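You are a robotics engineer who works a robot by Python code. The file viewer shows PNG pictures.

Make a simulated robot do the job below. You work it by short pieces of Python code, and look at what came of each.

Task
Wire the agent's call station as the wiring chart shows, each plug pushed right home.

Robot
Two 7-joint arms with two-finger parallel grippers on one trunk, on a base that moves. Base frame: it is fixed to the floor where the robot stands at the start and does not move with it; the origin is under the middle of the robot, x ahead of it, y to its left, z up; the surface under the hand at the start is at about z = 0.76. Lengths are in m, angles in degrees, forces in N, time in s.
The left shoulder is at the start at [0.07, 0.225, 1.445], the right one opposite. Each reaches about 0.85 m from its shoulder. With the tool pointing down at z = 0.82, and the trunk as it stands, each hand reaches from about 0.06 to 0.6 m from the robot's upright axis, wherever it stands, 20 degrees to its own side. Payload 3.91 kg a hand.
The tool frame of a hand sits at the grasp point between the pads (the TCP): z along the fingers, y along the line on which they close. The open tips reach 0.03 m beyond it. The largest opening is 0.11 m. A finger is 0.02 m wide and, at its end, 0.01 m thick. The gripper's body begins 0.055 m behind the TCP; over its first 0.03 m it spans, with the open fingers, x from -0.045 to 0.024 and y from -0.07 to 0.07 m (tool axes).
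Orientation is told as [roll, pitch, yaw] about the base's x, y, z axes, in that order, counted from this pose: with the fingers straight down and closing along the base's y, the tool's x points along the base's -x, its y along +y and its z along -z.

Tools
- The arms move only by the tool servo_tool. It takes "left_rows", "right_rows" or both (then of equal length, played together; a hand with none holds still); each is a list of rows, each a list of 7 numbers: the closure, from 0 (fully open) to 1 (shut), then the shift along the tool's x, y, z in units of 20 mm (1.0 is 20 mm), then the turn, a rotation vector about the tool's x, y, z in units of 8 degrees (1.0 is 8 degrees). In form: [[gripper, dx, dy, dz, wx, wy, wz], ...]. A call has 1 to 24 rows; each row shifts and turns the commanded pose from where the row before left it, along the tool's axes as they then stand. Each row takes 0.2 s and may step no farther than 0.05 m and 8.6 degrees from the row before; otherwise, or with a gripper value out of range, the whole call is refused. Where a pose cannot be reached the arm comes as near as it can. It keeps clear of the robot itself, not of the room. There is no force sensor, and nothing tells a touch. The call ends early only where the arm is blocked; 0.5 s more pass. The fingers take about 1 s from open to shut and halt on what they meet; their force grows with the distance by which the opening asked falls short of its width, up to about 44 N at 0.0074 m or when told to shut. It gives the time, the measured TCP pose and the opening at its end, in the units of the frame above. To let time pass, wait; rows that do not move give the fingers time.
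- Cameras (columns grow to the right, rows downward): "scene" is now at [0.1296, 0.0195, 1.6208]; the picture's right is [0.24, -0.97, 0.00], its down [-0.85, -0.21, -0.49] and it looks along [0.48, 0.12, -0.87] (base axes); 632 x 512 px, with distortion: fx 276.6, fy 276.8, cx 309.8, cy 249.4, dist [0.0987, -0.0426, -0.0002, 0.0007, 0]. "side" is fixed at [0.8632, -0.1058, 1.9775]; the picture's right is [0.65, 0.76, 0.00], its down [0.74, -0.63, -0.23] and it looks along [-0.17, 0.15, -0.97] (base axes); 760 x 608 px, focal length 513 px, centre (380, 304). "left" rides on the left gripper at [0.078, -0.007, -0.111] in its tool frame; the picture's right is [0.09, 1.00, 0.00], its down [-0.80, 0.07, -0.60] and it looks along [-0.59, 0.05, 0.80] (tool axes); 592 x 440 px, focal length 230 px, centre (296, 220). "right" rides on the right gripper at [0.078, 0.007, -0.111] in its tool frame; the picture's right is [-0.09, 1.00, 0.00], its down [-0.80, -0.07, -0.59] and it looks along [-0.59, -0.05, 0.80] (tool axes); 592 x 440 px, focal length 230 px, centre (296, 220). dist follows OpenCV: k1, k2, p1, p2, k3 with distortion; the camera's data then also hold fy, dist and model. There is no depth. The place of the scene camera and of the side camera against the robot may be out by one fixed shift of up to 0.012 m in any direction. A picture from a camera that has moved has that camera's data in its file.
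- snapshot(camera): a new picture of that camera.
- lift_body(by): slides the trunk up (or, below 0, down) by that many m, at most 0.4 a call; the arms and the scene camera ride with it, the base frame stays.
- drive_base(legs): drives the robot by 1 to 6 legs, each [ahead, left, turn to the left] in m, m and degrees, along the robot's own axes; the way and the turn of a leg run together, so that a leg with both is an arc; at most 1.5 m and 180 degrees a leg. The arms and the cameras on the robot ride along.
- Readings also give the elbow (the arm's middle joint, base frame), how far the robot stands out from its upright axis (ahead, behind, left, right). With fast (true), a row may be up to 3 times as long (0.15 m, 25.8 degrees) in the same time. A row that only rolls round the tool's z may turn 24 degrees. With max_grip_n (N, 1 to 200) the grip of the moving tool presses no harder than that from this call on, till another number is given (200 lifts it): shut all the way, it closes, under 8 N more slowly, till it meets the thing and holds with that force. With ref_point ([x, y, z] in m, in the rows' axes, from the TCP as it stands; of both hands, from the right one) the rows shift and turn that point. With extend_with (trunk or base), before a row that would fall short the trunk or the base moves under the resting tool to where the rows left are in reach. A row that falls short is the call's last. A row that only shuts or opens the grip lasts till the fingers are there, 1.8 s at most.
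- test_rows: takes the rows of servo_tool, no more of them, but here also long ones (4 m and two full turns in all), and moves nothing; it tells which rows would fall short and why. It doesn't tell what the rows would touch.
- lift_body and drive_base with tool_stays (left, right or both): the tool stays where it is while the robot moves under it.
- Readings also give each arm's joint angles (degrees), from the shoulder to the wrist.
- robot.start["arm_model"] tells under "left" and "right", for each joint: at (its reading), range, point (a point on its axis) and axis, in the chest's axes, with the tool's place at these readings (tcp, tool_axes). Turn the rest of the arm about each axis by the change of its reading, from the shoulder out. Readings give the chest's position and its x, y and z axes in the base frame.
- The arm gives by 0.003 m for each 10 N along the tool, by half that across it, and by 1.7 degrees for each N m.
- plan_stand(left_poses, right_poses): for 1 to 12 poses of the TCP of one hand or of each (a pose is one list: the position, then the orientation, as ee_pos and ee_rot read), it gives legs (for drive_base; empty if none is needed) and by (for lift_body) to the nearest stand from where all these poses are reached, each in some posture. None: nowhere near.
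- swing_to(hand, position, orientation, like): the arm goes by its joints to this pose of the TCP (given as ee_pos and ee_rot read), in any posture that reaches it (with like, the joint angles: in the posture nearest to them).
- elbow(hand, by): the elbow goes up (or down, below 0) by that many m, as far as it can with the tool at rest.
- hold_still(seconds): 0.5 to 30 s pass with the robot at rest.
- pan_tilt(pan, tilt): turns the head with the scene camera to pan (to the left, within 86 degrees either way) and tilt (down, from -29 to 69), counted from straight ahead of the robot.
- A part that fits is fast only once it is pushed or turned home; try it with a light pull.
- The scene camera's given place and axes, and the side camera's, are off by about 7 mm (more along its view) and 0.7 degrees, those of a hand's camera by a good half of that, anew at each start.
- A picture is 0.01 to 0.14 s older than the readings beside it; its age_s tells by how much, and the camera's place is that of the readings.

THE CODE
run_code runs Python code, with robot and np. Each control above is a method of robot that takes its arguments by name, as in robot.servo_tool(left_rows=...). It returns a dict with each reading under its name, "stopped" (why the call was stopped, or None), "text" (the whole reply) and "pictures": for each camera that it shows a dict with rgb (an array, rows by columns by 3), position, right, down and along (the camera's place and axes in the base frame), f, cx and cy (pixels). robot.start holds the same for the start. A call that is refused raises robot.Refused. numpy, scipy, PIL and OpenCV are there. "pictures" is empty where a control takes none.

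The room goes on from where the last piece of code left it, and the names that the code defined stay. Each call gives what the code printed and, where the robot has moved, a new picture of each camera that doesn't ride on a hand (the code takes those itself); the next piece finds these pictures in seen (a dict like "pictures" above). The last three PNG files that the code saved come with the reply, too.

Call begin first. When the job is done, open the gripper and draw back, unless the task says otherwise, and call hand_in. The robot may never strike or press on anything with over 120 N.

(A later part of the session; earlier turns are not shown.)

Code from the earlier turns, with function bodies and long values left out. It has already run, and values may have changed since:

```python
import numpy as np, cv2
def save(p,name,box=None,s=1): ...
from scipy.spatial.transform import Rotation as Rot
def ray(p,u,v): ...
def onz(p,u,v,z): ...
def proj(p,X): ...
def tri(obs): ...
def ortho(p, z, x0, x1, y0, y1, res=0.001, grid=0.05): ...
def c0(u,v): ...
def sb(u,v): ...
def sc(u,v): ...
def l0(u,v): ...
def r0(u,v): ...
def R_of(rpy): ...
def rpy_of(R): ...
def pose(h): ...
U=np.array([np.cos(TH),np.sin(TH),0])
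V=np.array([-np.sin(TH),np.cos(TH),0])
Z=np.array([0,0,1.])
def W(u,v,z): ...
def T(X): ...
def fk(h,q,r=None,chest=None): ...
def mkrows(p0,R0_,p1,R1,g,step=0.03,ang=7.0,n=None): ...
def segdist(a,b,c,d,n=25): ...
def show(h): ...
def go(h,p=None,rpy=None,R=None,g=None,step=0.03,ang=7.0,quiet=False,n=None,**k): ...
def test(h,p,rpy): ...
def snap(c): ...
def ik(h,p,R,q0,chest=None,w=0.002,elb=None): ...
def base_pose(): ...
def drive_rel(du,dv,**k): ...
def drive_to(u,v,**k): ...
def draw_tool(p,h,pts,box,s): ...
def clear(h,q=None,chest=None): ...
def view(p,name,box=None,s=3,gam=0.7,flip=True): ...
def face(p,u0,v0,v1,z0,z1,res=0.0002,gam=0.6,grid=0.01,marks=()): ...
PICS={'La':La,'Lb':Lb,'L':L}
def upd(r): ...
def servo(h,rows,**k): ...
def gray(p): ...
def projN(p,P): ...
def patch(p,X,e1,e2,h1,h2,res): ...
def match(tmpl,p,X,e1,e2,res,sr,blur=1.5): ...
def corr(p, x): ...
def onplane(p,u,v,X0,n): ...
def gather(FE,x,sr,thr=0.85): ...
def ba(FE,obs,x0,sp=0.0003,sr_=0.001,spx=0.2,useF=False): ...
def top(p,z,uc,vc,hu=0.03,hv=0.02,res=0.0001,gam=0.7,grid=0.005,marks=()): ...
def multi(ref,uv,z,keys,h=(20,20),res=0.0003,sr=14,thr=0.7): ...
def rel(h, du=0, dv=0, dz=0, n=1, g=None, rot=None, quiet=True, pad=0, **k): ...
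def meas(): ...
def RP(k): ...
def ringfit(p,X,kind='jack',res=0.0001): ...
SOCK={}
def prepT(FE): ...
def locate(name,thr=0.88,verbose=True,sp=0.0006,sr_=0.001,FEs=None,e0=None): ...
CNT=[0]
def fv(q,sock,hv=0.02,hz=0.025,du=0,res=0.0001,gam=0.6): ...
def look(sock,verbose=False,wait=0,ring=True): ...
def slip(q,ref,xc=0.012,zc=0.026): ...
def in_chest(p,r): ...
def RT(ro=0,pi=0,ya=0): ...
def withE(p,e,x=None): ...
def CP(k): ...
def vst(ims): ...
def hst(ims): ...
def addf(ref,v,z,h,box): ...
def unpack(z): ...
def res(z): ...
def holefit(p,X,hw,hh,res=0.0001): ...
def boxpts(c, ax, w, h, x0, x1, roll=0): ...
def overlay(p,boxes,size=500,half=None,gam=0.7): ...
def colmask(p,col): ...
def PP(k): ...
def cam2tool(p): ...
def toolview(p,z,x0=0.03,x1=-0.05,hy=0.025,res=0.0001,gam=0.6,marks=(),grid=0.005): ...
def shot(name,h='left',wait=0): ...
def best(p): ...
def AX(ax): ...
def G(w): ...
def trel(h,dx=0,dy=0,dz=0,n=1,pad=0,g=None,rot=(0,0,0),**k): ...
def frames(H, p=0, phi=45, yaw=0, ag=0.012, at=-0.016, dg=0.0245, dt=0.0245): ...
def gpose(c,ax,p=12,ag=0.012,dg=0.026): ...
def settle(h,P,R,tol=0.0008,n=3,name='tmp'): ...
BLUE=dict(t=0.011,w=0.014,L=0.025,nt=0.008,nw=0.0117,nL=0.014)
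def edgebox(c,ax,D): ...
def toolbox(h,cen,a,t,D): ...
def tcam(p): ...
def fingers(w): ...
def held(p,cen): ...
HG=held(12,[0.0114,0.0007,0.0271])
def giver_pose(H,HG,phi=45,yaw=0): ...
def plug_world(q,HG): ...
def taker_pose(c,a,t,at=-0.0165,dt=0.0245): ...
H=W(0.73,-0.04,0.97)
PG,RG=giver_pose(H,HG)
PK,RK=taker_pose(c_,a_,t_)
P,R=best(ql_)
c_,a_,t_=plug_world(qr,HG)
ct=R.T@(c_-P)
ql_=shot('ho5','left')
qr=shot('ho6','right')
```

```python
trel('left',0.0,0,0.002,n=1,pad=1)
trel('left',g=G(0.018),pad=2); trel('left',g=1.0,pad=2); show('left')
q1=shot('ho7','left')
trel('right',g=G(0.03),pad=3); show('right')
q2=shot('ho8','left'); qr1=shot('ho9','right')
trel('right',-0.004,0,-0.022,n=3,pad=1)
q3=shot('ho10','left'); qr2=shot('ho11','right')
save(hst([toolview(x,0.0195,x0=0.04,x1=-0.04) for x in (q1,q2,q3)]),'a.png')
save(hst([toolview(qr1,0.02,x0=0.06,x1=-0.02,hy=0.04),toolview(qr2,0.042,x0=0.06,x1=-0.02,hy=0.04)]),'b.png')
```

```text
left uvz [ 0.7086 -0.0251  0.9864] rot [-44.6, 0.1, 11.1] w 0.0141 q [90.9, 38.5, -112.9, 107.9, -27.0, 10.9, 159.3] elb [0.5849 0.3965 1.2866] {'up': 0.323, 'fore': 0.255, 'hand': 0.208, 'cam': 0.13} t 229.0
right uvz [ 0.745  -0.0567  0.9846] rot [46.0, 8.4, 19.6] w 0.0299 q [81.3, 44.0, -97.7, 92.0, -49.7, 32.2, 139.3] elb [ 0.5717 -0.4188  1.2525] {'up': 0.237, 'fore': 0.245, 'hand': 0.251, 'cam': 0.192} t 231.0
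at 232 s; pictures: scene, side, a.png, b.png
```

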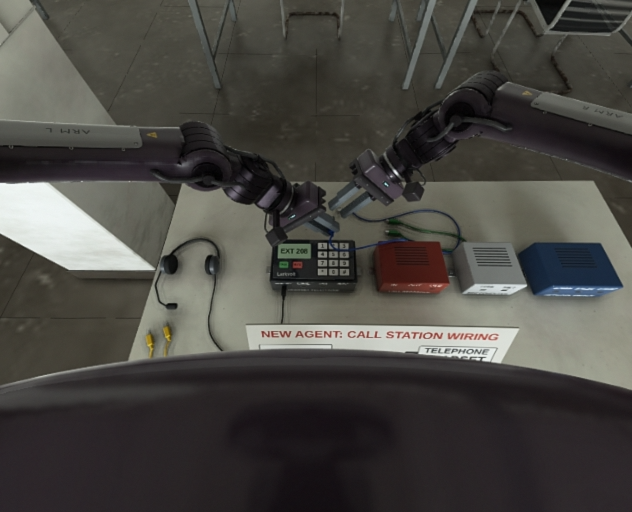

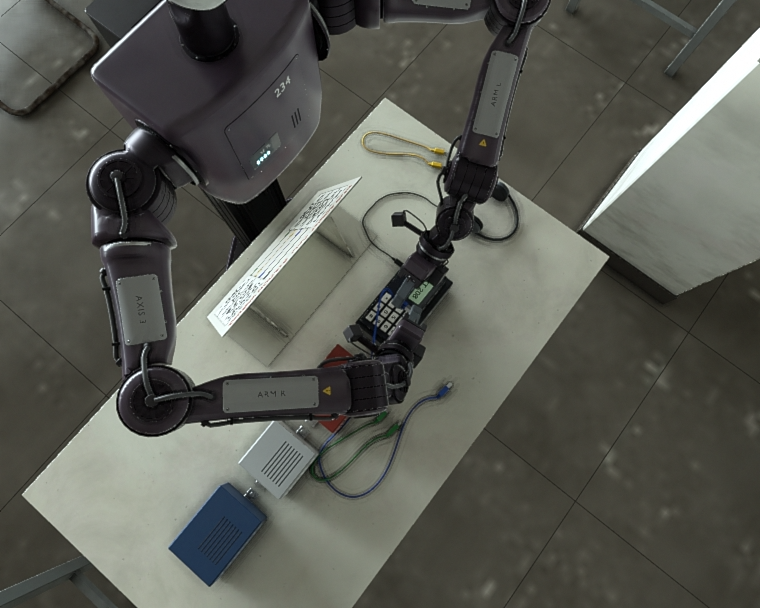

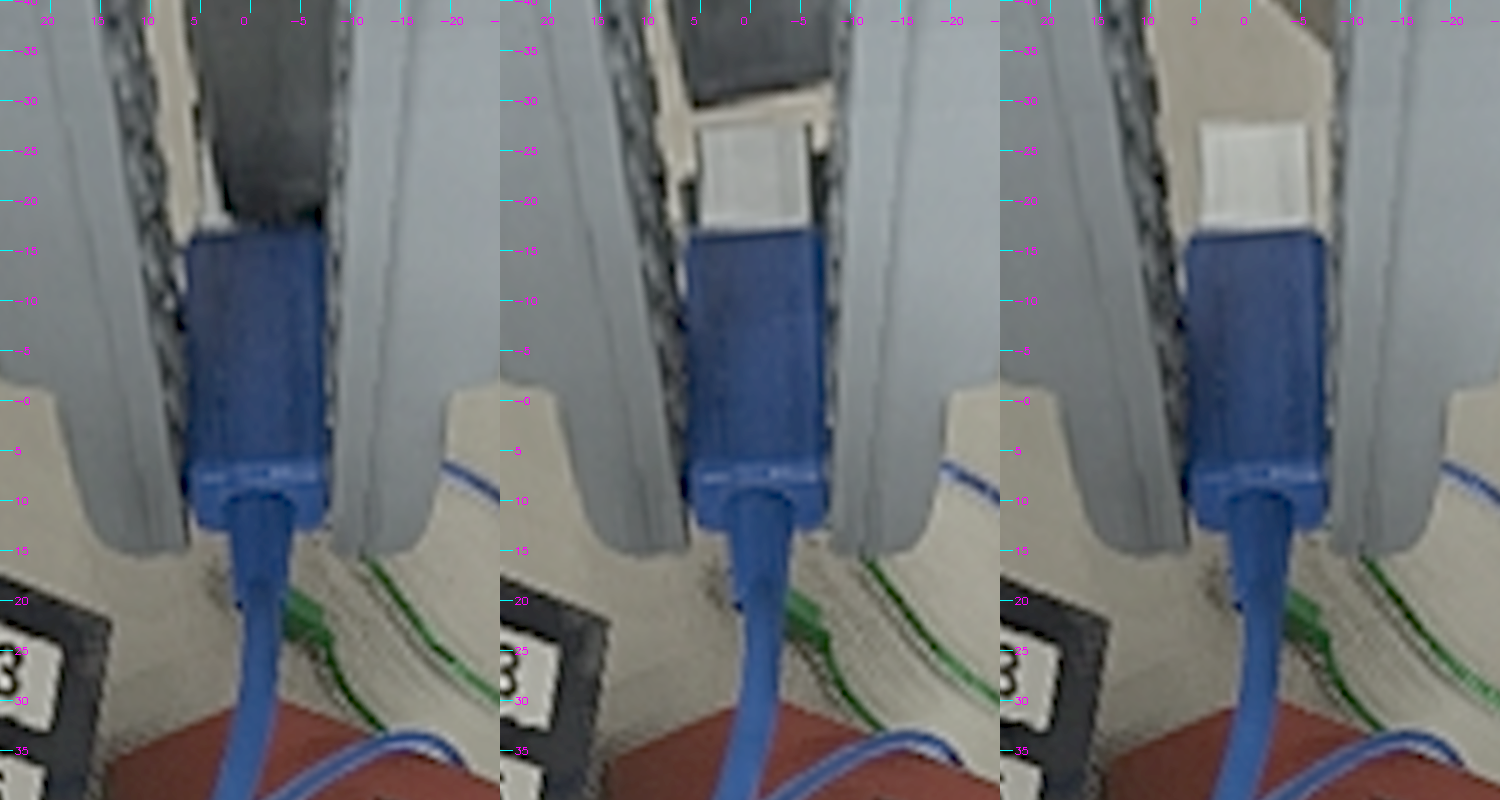

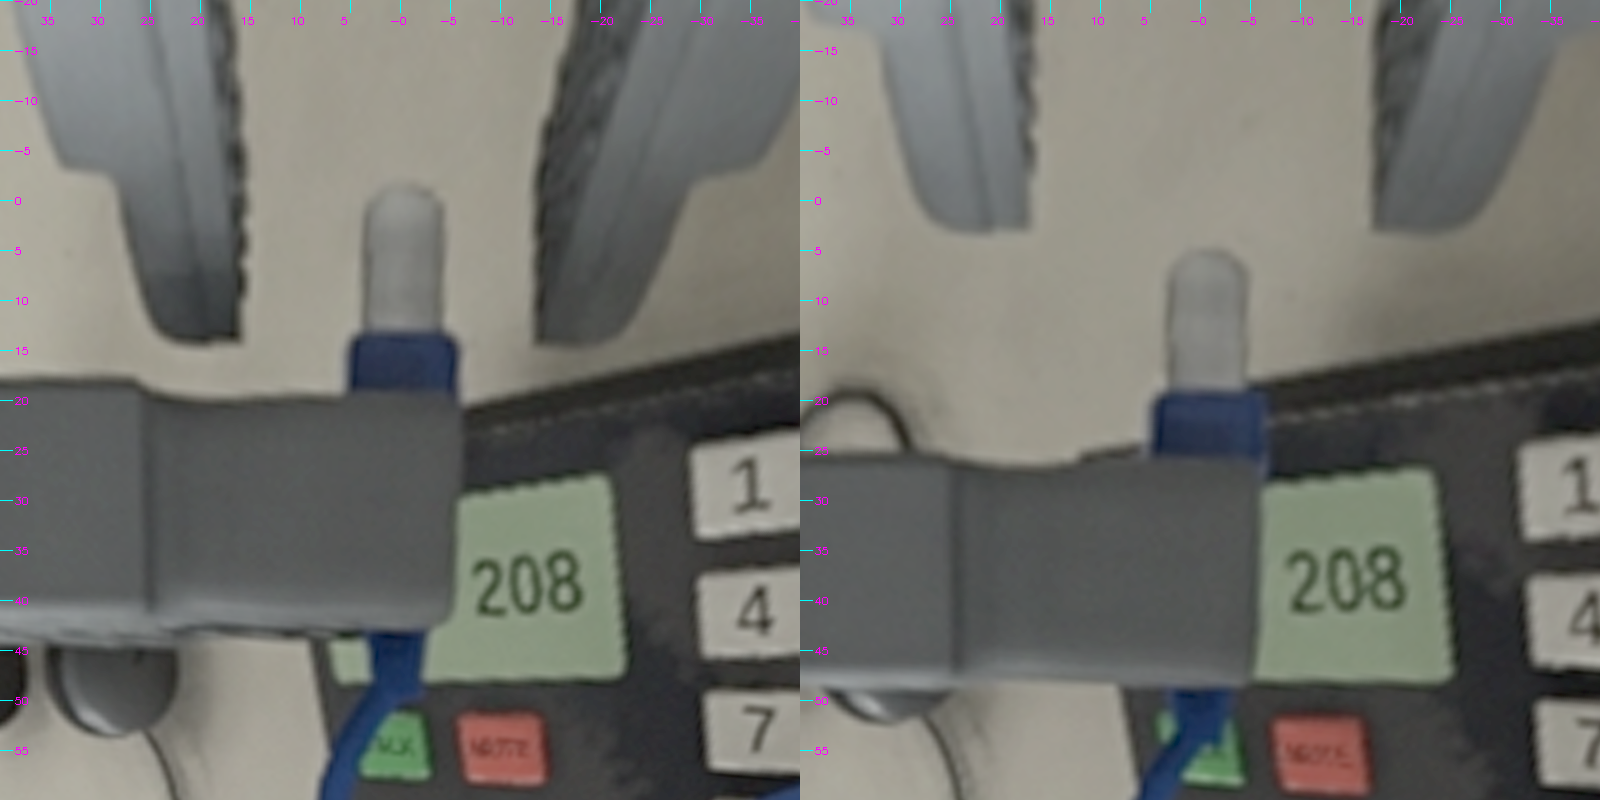

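```python
TIP=np.array([-0.031,-0.0005,0.0251])
trel('right',0,0,-0.05,n=3)
go('right',W(0.72,-0.32,1.06),R=RT(10,0,10),step=0.03)
go('left',W(0.68,0.0,0.96),R=RT(),step=0.015,ang=5)
go('left',W(0.634,0.02,0.90),R=RT(),step=0.012)
go('left',W(0.612,0.02,0.872),R=RT(),step=0.008)
tgt=SOCK['LINE']-RT()@TIP
go('left',tgt-0.014*U+0.012*Z,R=RT(),step=0.01)
go('left',tgt-0.014*U,R=RT(),step=0.006)
d,q=look('LINE',verbose=True,wait=0.5)
save(fv(q,'LINE'),'a.png',s=2); view(q,'b.png',s=2)
```

```text
right uvz [ 0.7206 -0.32    1.063 ] rot [9.6, 0.3, 21.2] w 0.0299 q [121.3, 65.9, -121.9, 105.2, -79.5, 19.5, 117.9] elb [ 0.4681 -0.4914  1.3514] {'up': 0.3, 'fore': 0.336, 'hand': 0.226, 'cam': 0.209} t 235.1
left uvz [ 0.6806 -0.0016  0.9605] rot [0.3, 0.0, 10.9] w 0.0139 q [85.4, 14.1, -97.0, 97.6, -82.7, -5.7, 172.8] elb [0.6287 0.2787 1.2642] {'up': 0.291, 'fore': 0.272, 'hand': 0.183, 'cam': 0.105} t 237.4
left uvz [0.6341 0.02   0.9   ] rot [-0.2, -0.2, 10.8] w 0.0139 q [72.1, 19.3, -95.0, 103.3, -82.7, -19.3, 172.8] elb [0.6112 0.3076 1.2018] {'up': 0.269, 'fore': 0.207, 'hand': 0.147, 'cam': 0.046} t 239.3
left uvz [0.6121 0.0205 0.8713] rot [-0.2, -0.1, 10.8] w 0.0139 q [67.5, 19.4, -96.4, 103.7, -81.0, -24.2, 173.0] elb [0.6043 0.3044 1.1794] {'up': 0.258, 'fore': 0.176, 'hand': 0.131, 'cam': 0.043} t 240.5
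left uvz [0.6013 0.0186 0.8307] rot [0.5, 0.0, 11.4] w 0.0139 q [65.6, 17.7, -101.9, 100.1, -74.9, -26.5, 171.3] elb [0.6036 0.3022 1.1684] {'up': 0.248, 'fore': 0.149, 'hand': 0.126, 'cam': 0.076} t 242.0
left uvz [0.5993 0.021  0.8211] rot [-0.2, 0.1, 11.0] w 0.0139 q [64.4, 18.2, -102.7, 99.3, -72.8, -27.4, 169.0] elb [0.5987 0.2994 1.1624] {'up': 0.246, 'fore': 0.143, 'hand': 0.126, 'cam': 0.087} t 242.8
  feats [20, 21, 25] rms 0.02 e mm [-0.17 -0.08  0.14  0.    0.02 -0.1 ] sd [0.14 0.11 0.31]
k24 tip-socket mm [-15.19   1.4    0.93] bias [0. 0.] s 0.69 rpy [-0.12  0.    0.04] w 0.0139 ee [599.2  21.  821.1]
at 243 s; pictures: scene, side, a.png, b.png
```

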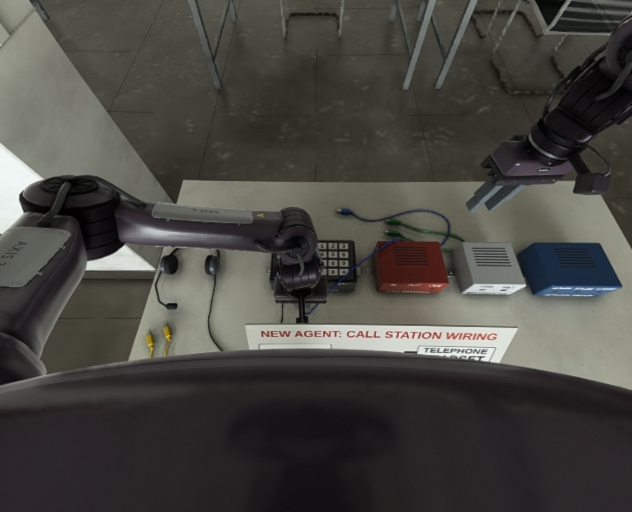

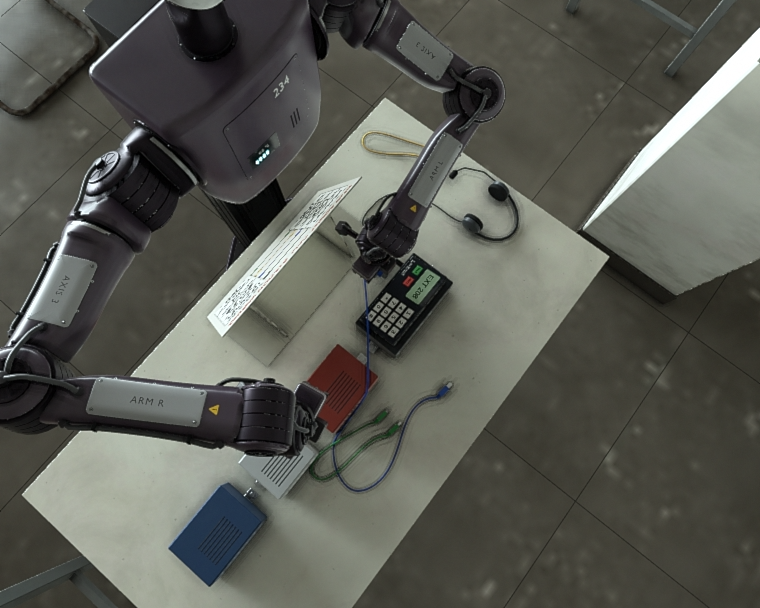

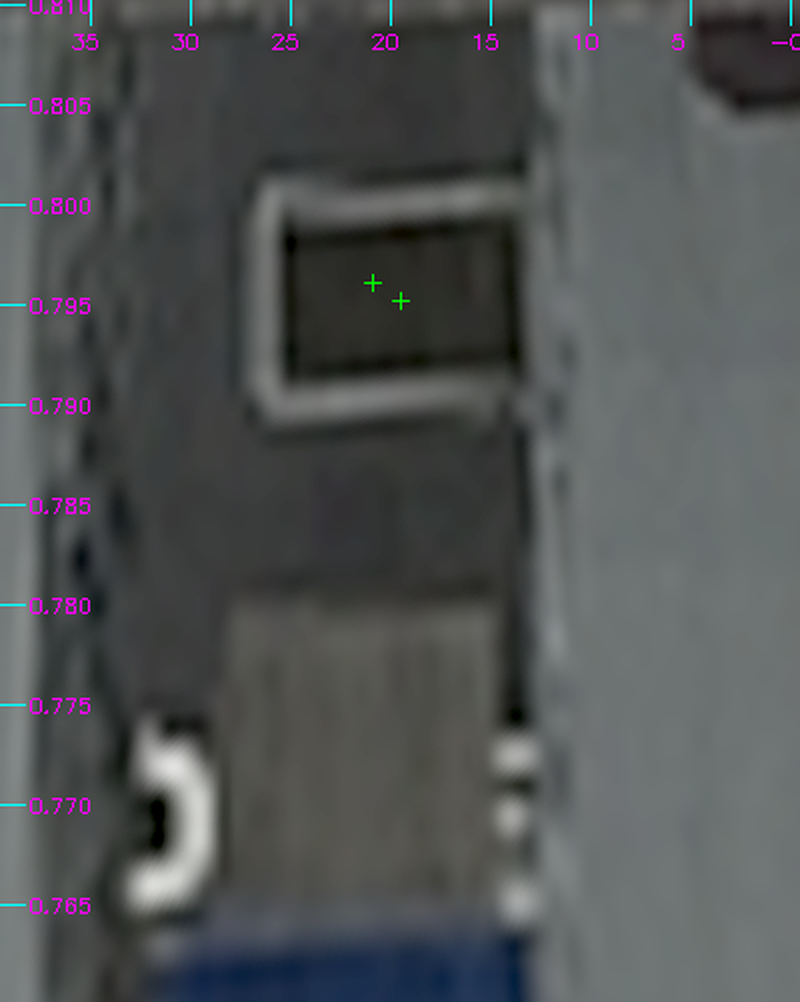

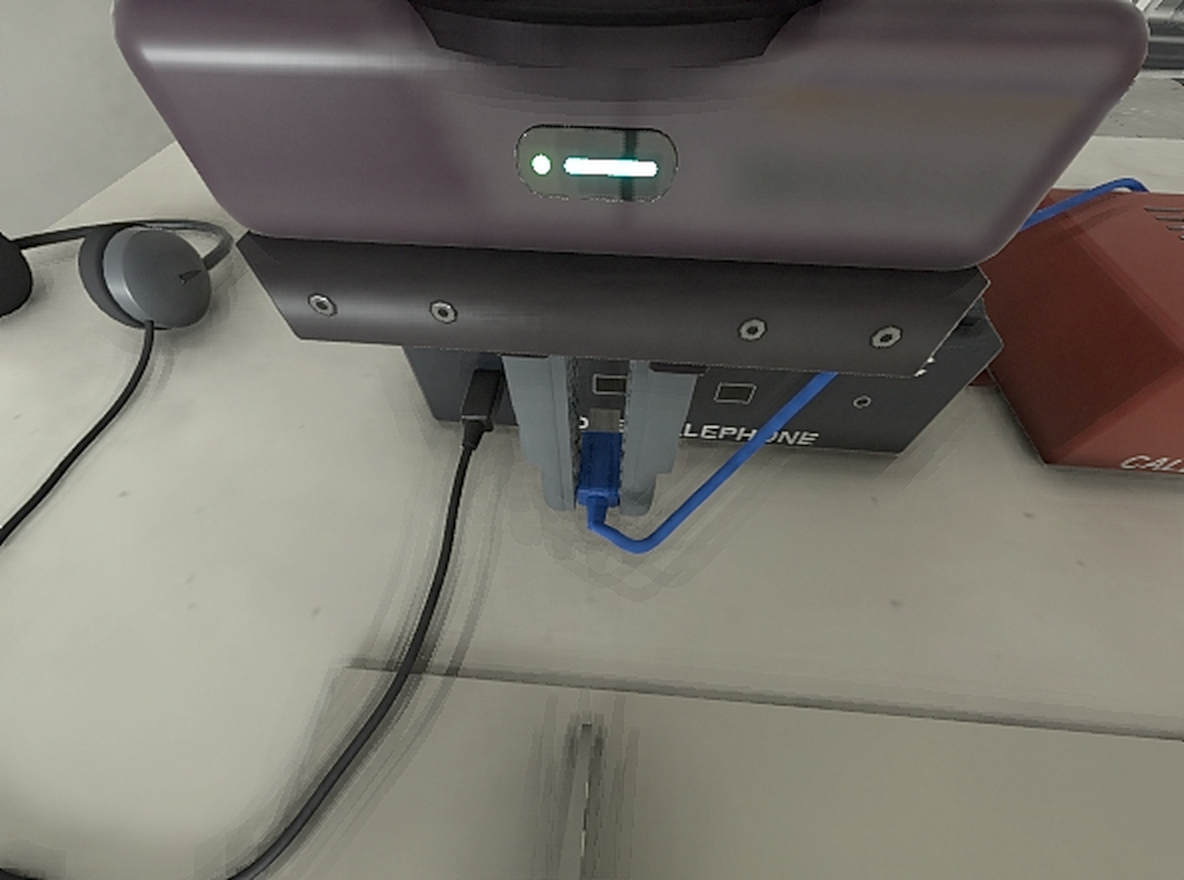

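```python
def slip(q,ref,xc=0.008,zc=0.022):
    a=tcam(ref); b=tcam(q)
    X=np.array([xc,-0.0006,zc]); ex=np.array([1.,0,0]); ey=np.array([0,1.,0])
    t,_,_=patch(a,X,ey,ex,22,35,0.0002); uv,s=match(t,b,X,ey,ex,0.0002,30)
    if uv is None: return None
    return ((onplane(a,*uv,X,np.array([0,0,1.]))-X)[:2]*1000).round(2),round(s,2)
def approach(sock,steps=(-0.011,-0.008,-0.0055,-0.0035),ring=True,h='left'):
    d,q=look(sock,ring=ring)
    for tu in steps:
        rel(h,tu-d[0],-d[1]*0.8,-d[2]*0.8,n=2,pad=1); d,q=look(sock,ring=ring)
    return d,q
d,q=approach('LINE',ring=False); GREF=PICS['k%d'%CNT[0]]
print(slip(q,PICS['ho10']))
save(hst([fv(q,'LINE',hz=0.025),toolview(q,0.0195,x0=0.015,x1=-0.035)]),'a.png',s=1.7)
```

```text
k25 tip-socket mm [-15.19   1.4    0.92] bias [0. 0.] s 0.00 rpy [-0.12  0.    0.04] w 0.0139 ee [599.2  21.  821.1]
k26 tip-socket mm [-10.66   0.59   0.33] bias [0. 0.] s 0.00 rpy [-0.12  0.   -0.02] w 0.0139 ee [602.5  21.1 820.8]
k27 tip-socket mm [-8.6  -0.17 -0.27] bias [0. 0.] s 0.00 rpy [-0.2   0.05 -0.01] w 0.0139 ee [604.8  20.1 819. ]
k28 tip-socket mm [-5.29  0.14  0.7 ] bias [0. 0.] s 0.00 rpy [-0.11  0.03 -0.01] w 0.0139 ee [607.4  19.4 821.5]
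k29 tip-socket mm [-3.6   0.42 -0.03] bias [0. 0.] s 0.00 rpy [-0.16  0.07 -0.01] w 0.0139 ee [609.4  20.1 819.9]
(array([ 0.42, -0.06]), 0.84)
at 246 s; pictures: scene, side, a.png
```

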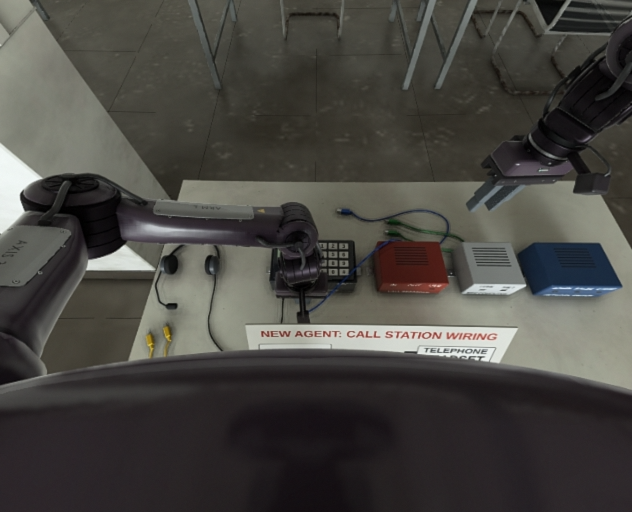

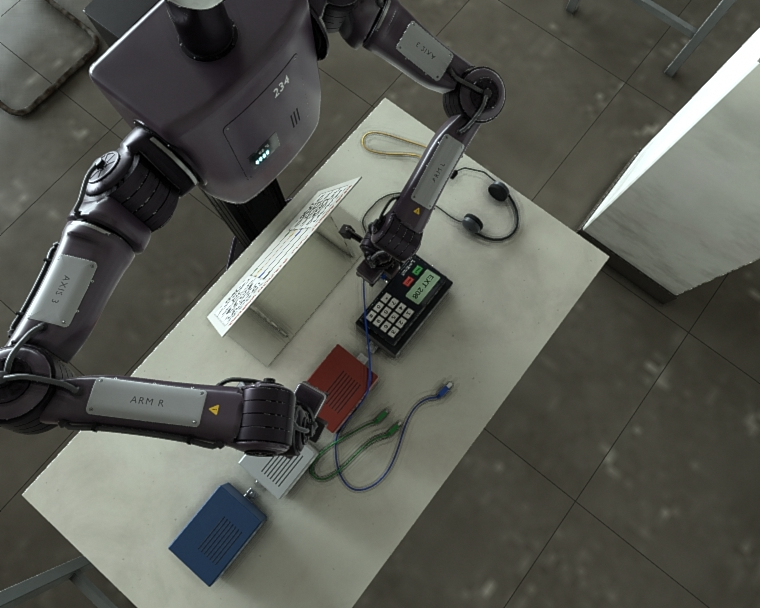

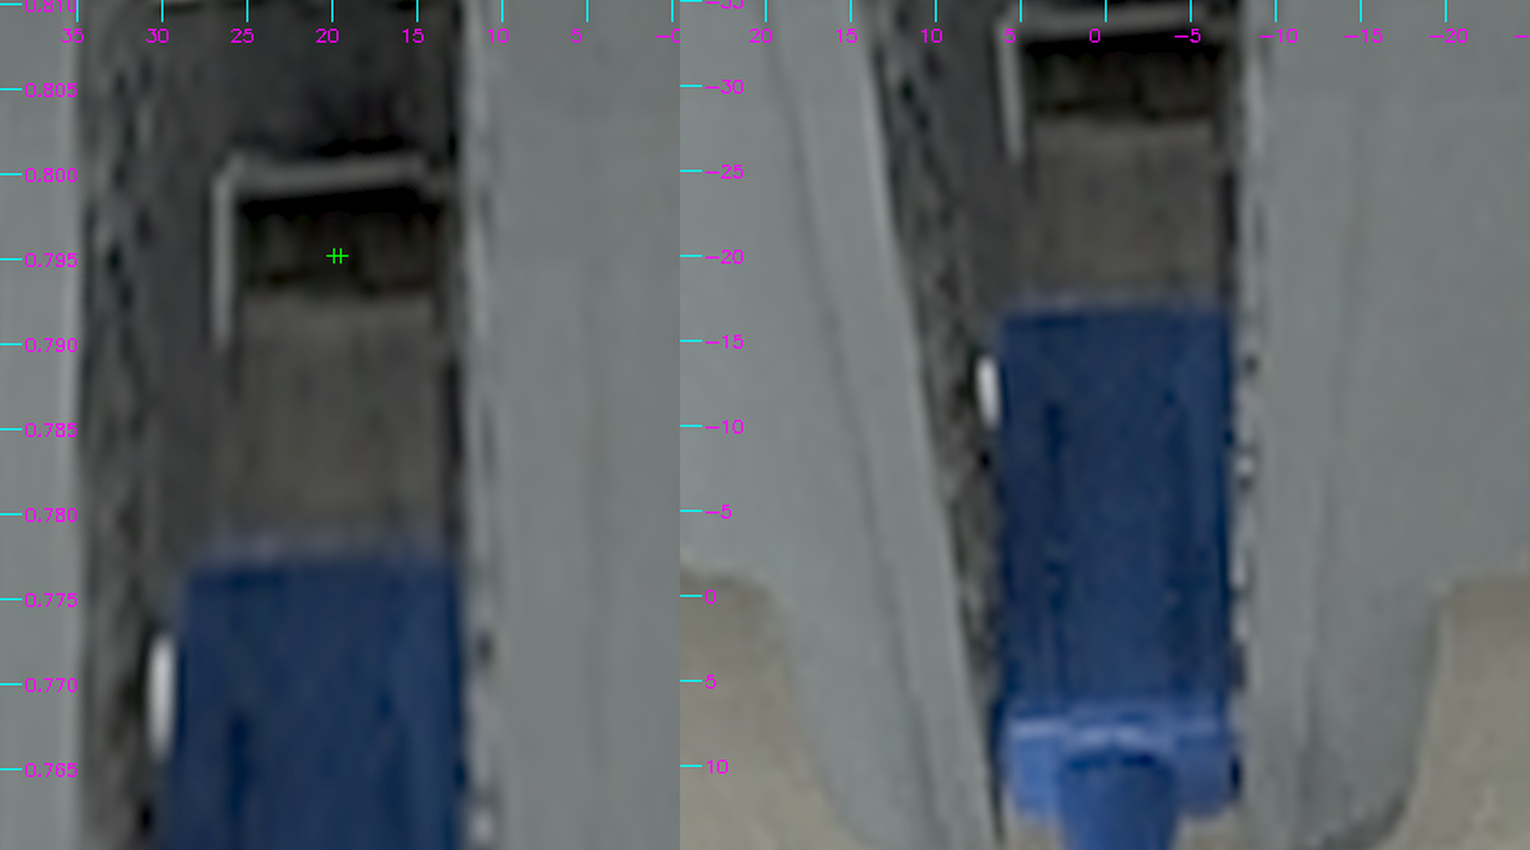

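```python
def feed(sock,d,steps,maxlag=0.0045,hv=0.014,h='left',lag0=0):
    ims=[]; cmd=d[0]+lag0
    for st in steps:
        rel(h,st,0,0,n=2,pad=1); cmd+=st; d,q=look(sock,ring=False); print('      lag %.1f'%((cmd-d[0])*1000),'slip',slip(q,GREF)); ims.append(fv(q,sock,hv=hv,hz=0.022))
        if cmd-d[0]>maxlag: break
    save(hst(ims[-6:]),'a.png',s=min(1.6,1600/(len(ims[-6:])*hv*2e4)))
    return d,q,cmd-d[0]
rel('left',0.0015,-0.0002,0,n=1,pad=1); d,q=look('LINE',ring=False)
d,q,lag=feed('LINE',d,[0.002,0.0025,0.0025,0.003,0.003],maxlag=0.003)
```

```text
k30 tip-socket mm [-2.87 -0.57  0.33] bias [0. 0.] s 0.00 rpy [-0.2  -0.02 -0.04] w 0.0139 ee [610.3  20.3 821.2]
k31 tip-socket mm [-0.26 -0.24  0.87] bias [0. 0.] s 0.00 rpy [-0.09  0.   -0.03] w 0.0139 ee [614.   18.3 821.7]
      lag -0.6 slip (array([-0.04, -0.02]), 0.99)
k32 tip-socket mm [ 1.36 -0.48  0.54] bias [0. 0.] s 0.00 rpy [-0.04 -0.08  0.05] w 0.0139 ee [614.9  18.8 820.9]
      lag 0.3 slip (array([ 0.03, -0.04]), 0.99)
k33 tip-socket mm [ 3.28 -0.08  0.58] bias [0. 0.] s 0.00 rpy [-0.02  0.08  0.1 ] w 0.0139 ee [617.3  19.7 822.1]
      lag 0.8 slip (array([-0.02,  0.01]), 0.99)
k34 tip-socket mm [ 6.03 -0.04  0.58] bias [0. 0.] s 0.00 rpy [-0.12  0.03 -0.06] w 0.0139 ee [619.4  20.3 821.9]
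      lag 1.1 slip (array([ 0.03, -0.03]), 0.99)
k35 tip-socket mm [ 7.28 -0.09  0.45] bias [0. 0.] s 0.00 rpy [-0.09  0.39 -0.13] w 0.0139 ee [620.3  19.4 821. ]
      lag 2.9 slip (array([ 0.05, -0.06]), 0.99)
at 250 s; pictures: scene, side, a.png
```

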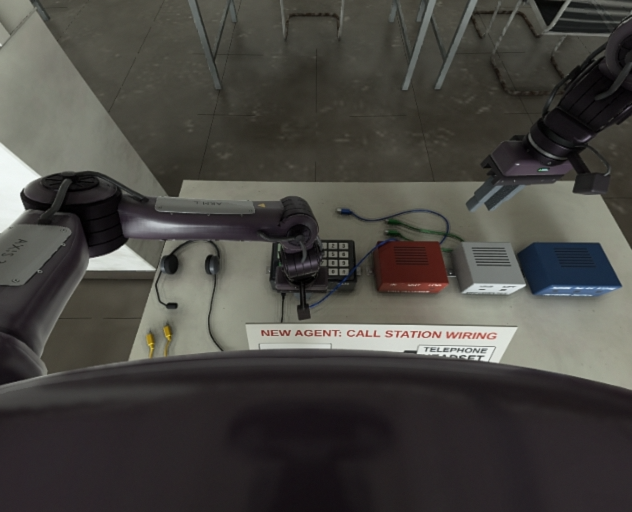

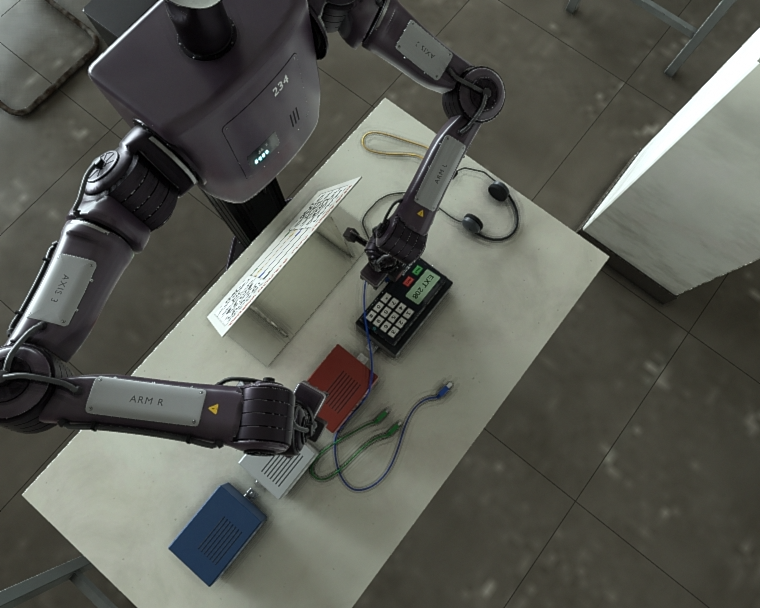

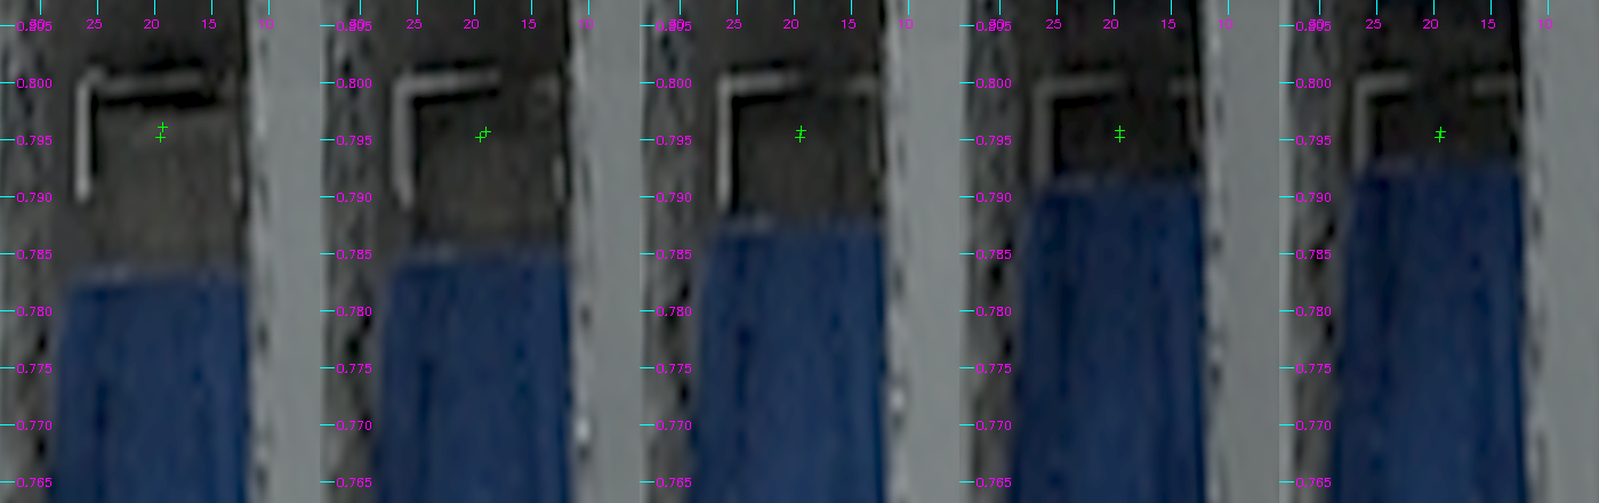

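```python
d,q,lag=feed('LINE',d,[0.0025]*6,maxlag=0.008,lag0=lag)
```

```text
k36 tip-socket mm [ 8.   -0.14  0.53] bias [0. 0.] s 0.00 rpy [-0.09  0.46 -0.23] w 0.0139 ee [621.3  18.6 821.2]
      lag 4.6 slip (array([-0.02, -0.02]), 0.99)
k37 tip-socket mm [11.46 -0.12  0.59] bias [0. 0.] s 0.00 rpy [ 0.04  0.59 -0.03] w 0.0139 ee [625.9  19.  820.9]
      lag 3.7 slip (array([-0.  , -0.05]), 0.98)
k38 tip-socket mm [12.77 -0.15  0.5 ] bias [0. 0.] s 0.00 rpy [ 0.    0.62 -0.07] w 0.0139 ee [626.7  19.  822.6]
      lag 4.9 slip (array([-0.04, -0.06]), 0.96)
k39 tip-socket mm [12.74 -0.15  0.55] bias [0. 0.] s 0.00 rpy [ 0.01  0.8  -0.12] w 0.0139 ee [626.8  18.9 822.6]
      lag 7.4 slip (array([-0.04, -0.05]), 0.97)
k40 tip-socket mm [12.79 -0.12  0.55] bias [0. 0.] s 0.00 rpy [-0.03  1.09 -0.3 ] w 0.0139 ee [627.   19.1 822.7]
      lag 9.8 slip (array([-0.11, -0.07]), 0.95)
at 254 s; pictures: scene, side, a.png
```

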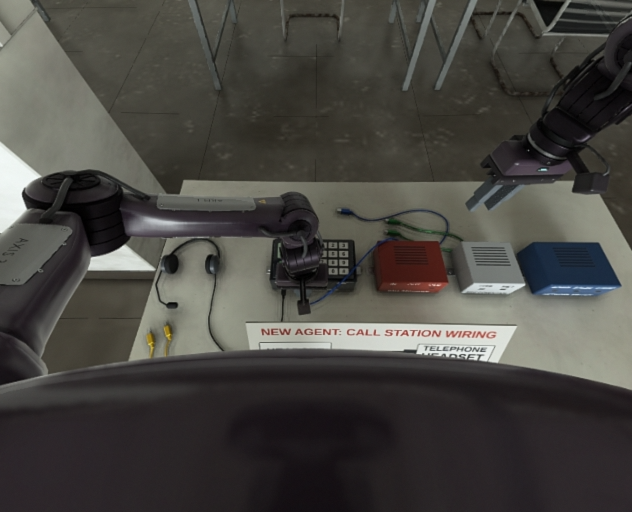

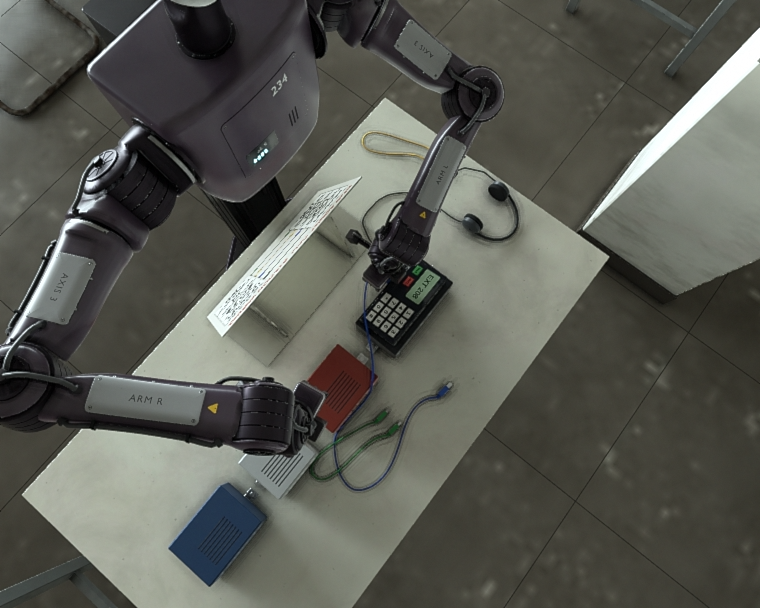

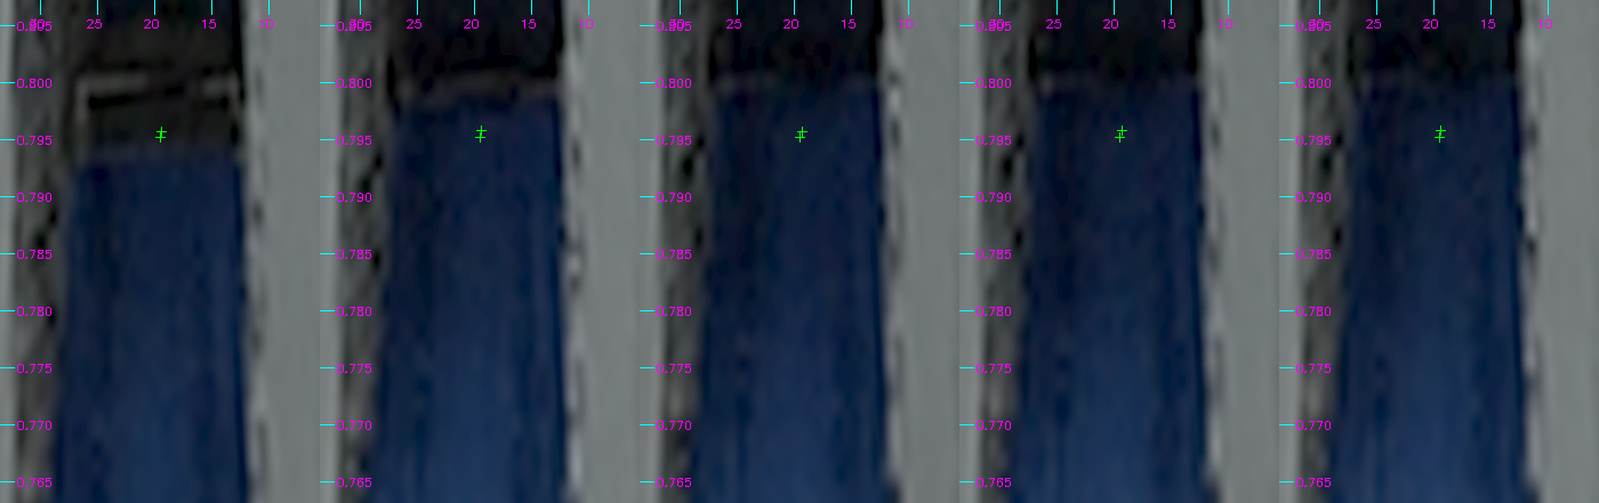

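```python
def finish(sock,lag,wopen,h='left'):
    rel(h,-lag,0,0,n=4,pad=1); d,q=look(sock,ring=False)
    rel(h,-0.0025,0,0,n=2,pad=2); d1,q=look(sock,ring=False); print('   pull: moved %.2f'%((d1[0]-d[0])*1000),slip(q,GREF))
    rel(h,0.0035,0,0,n=2,pad=1); d,q=look(sock,ring=False)
    rel(h,g=G(wopen),pad=3)
    rel(h,-0.005,0,0.022,n=3); rel(h,-0.012,0,0.004,n=2,quiet=False)
    CNT[0]+=1; nm='v%d'%CNT[0]; shot(nm,h,wait=0.5); q=locate(nm); return q
q=finish('LINE',lag-0.0005,0.03)
save(hst([top(q,0.8007,0.63,0.0194,gam=0.5),fv(q,'LINE',hz=0.03)]),'a.png',s=1.5); view(q,'b.png',s=2)
```

```text
k41 tip-socket mm [12.78 -0.13  0.63] bias [0. 0.] s 0.00 rpy [-0.11  0.27 -0.07] w 0.0139 ee [626.7  19.1 822.4]
k42 tip-socket mm [12.8  -0.09  0.61] bias [0. 0.] s 0.00 rpy [-0.16 -0.14 -0.02] w 0.0139 ee [626.4  19.  822.2]
   pull: moved 0.02 (array([-0.09, -0.05]), 0.95)
k43 tip-socket mm [12.81 -0.09  0.56] bias [0. 0.] s 0.00 rpy [-0.14  0.08 -0.06] w 0.0139 ee [626.5  19.1 822.3]
left uvz [0.6107 0.0193 0.8469] rot [-0.1, 0.1, 10.9] w 0.0297 q [67.1, 18.3, -100.4, 100.7, -76.3, -24.6, 170.6] elb [0.6011 0.2999 1.175 ] {'up': 0.254, 'fore': 0.162, 'hand': 0.133, 'cam': 0.065} t 260.4
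  feats [21, 45] rms 0.03 e mm [ 0.56  0.33 -0.5  -0.06 -0.1  -0.49] sd [0.11 0.09 0.26]
at 261 s; pictures: scene, side, a.png, b.png
```

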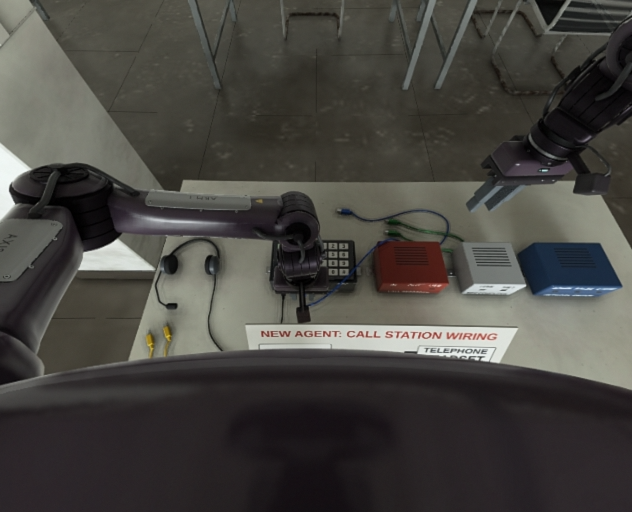

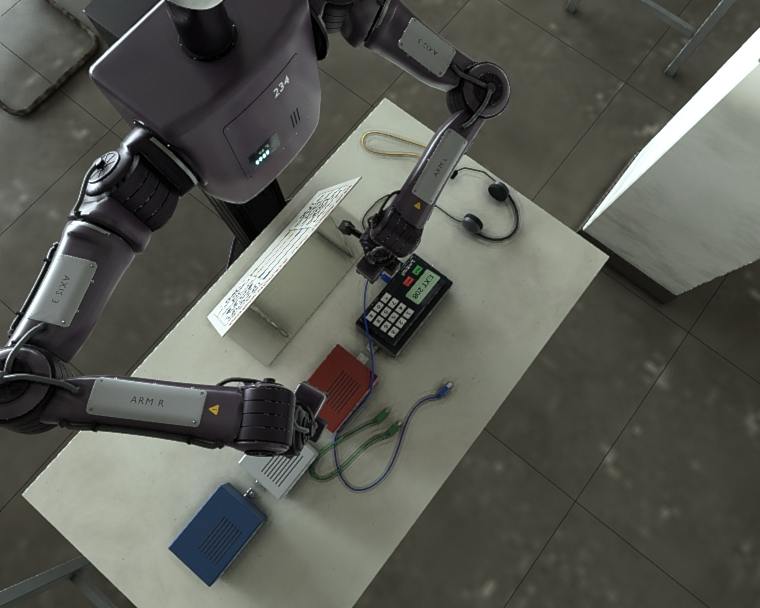

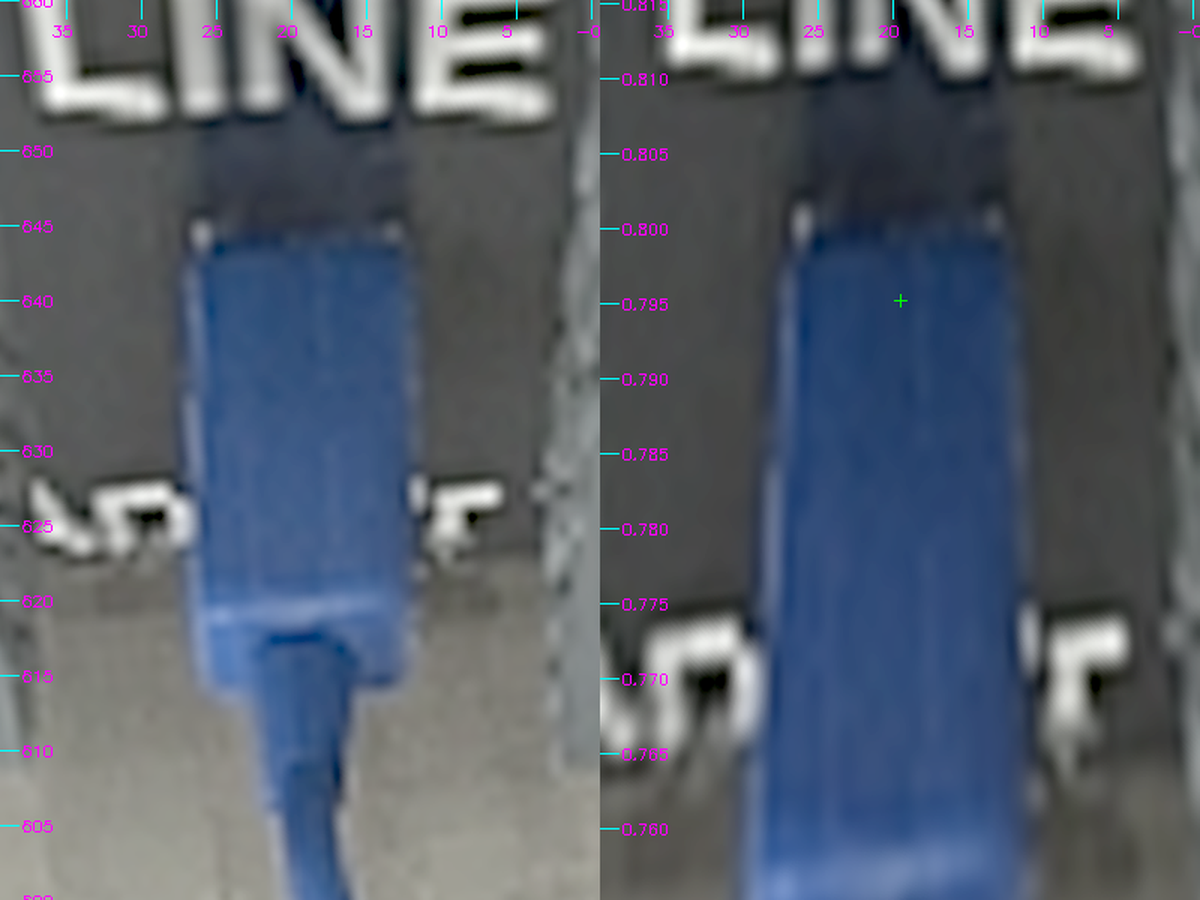

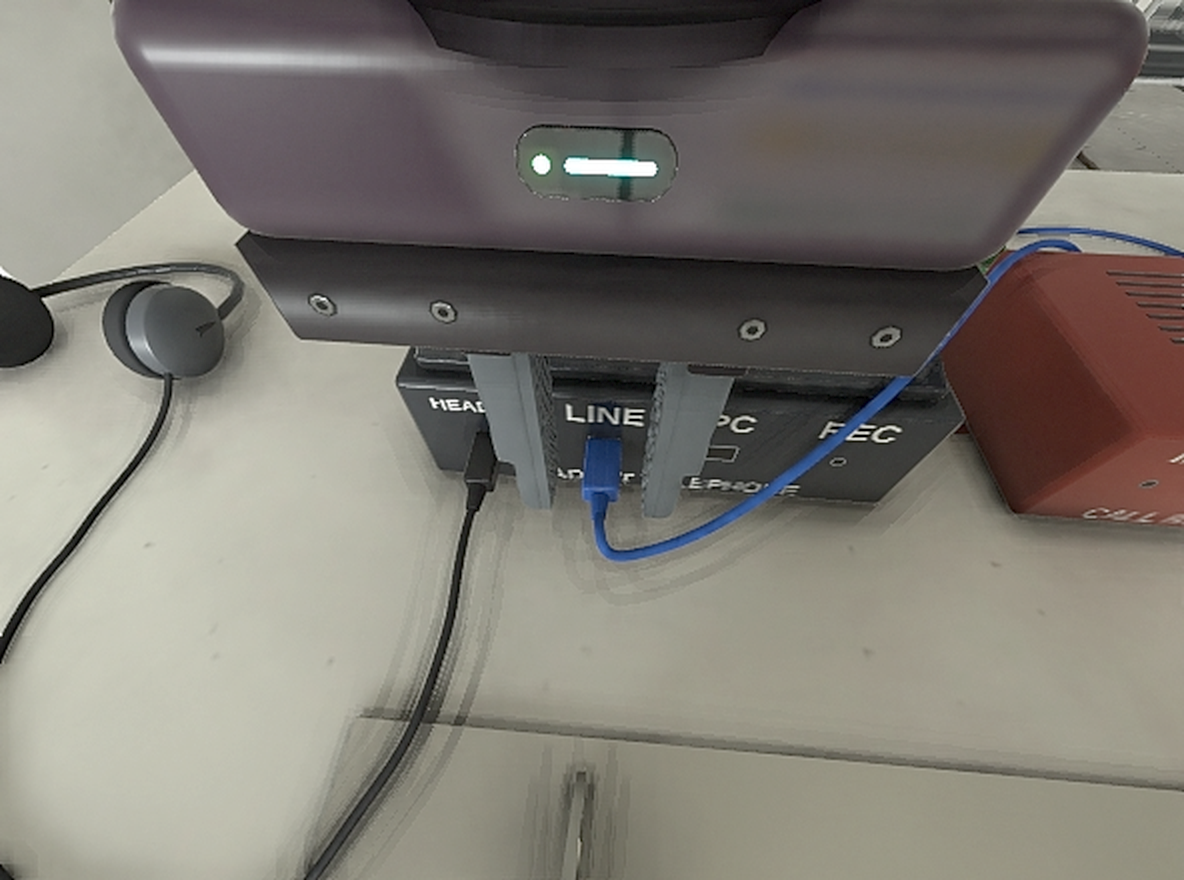

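```python
go('left',W(0.625,0.025,0.875),R=RT(),step=0.012)
go('left',W(0.66,0.06,0.93),R=RT(),step=0.015)
go('left',W(0.70,0.25,1.06),R=RT(-20,0,0),step=0.025)
drive_to(0.31,0.0)
r=upd(robot.lift_body(by=-0.06)); print(r['chest position']); show('left'); show('right')
go('right',W(0.83,-0.22,0.95),R=RT(0,0,50),step=0.025)
go('right',W(0.89,-0.095,0.84),R=RT(0,0,80),step=0.02)
q=shot('a0','right',wait=0.5)
save(top(q,0.774,0.89,-0.10,0.04,0.05,res=0.0001),'a.png'); view(q,'b.png',s=2)
```

```text
left uvz [0.6256 0.0252 0.8741] rot [-0.1, 0.1, 10.9] w 0.0297 q [73.2, 19.3, -101.4, 103.1, -76.8, -19.2, 172.5] elb [0.6112 0.3065 1.206 ] {'up': 0.271, 'fore': 0.186, 'hand': 0.141, 'cam': 0.05} t 262.0
left uvz [0.6593 0.061  0.93  ] rot [-0.1, -0.2, 11.0] w 0.0297 q [86.1, 25.1, -104.5, 108.0, -75.5, -8.8, 171.6] elb [0.6148 0.3355 1.2676] {'up': 0.308, 'fore': 0.241, 'hand': 0.166, 'cam': 0.075} t 263.3
left uvz [0.7014 0.2516 1.0594] rot [-20.0, -0.1, 10.8] w 0.0297 q [104.5, 69.9, -101.5, 112.9, -75.8, 19.8, 134.8] elb [0.4519 0.4974 1.3095] {'up': 0.325, 'fore': 0.407, 'hand': 0.256, 'cam': 0.267} t 266.5
base uv [0.3128 0.0012] 11.6 [0.3044, 0.061, 11.8]
[0.3082, 0.06, 1.2225]
left uvz [0.741 0.254 1.001] rot [-20.0, -0.1, 10.8] w 0.0297 q [105.2, 69.9, -101.9, 113.1, -75.9, 20.1, 135.0] elb [0.4953 0.5018 1.2512] {'up': 0.259, 'fore': 0.387, 'hand': 0.287, 'cam': 0.261} t 269.4
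right uvz [ 0.7618 -0.3169  1.0026] rot [9.6, 0.4, 21.2] w 0.0299 q [123.7, 65.4, -123.9, 105.3, -79.3, 20.7, 118.1] elb [ 0.5091 -0.4881  1.2924] {'up': 0.225, 'fore': 0.293, 'hand': 0.262, 'cam': 0.203} t 269.4
right uvz [ 0.8312 -0.2219  0.9487] rot [-0.1, 0.1, 60.7] w 0.0299 q [112.9, 38.5, -124.9, 94.6, -68.3, 15.7, 94.6] elb [ 0.616  -0.3982  1.3078] {'up': 0.222, 'fore': 0.307, 'hand': 0.327, 'cam': 0.277} t 271.8
right uvz [ 0.8894 -0.0927  0.8439] rot [0.0, 0.0, 91.2] w 0.0299 q [95.6, 9.8, -127.6, 65.2, -57.7, 19.5, 69.7] elb [ 0.6804 -0.2548  1.2423] {'up': 0.202, 'fore': 0.283, 'hand': 0.374, 'cam': 0.381} t 274.2
at 275 s; pictures: scene, side, a.png, b.png
```

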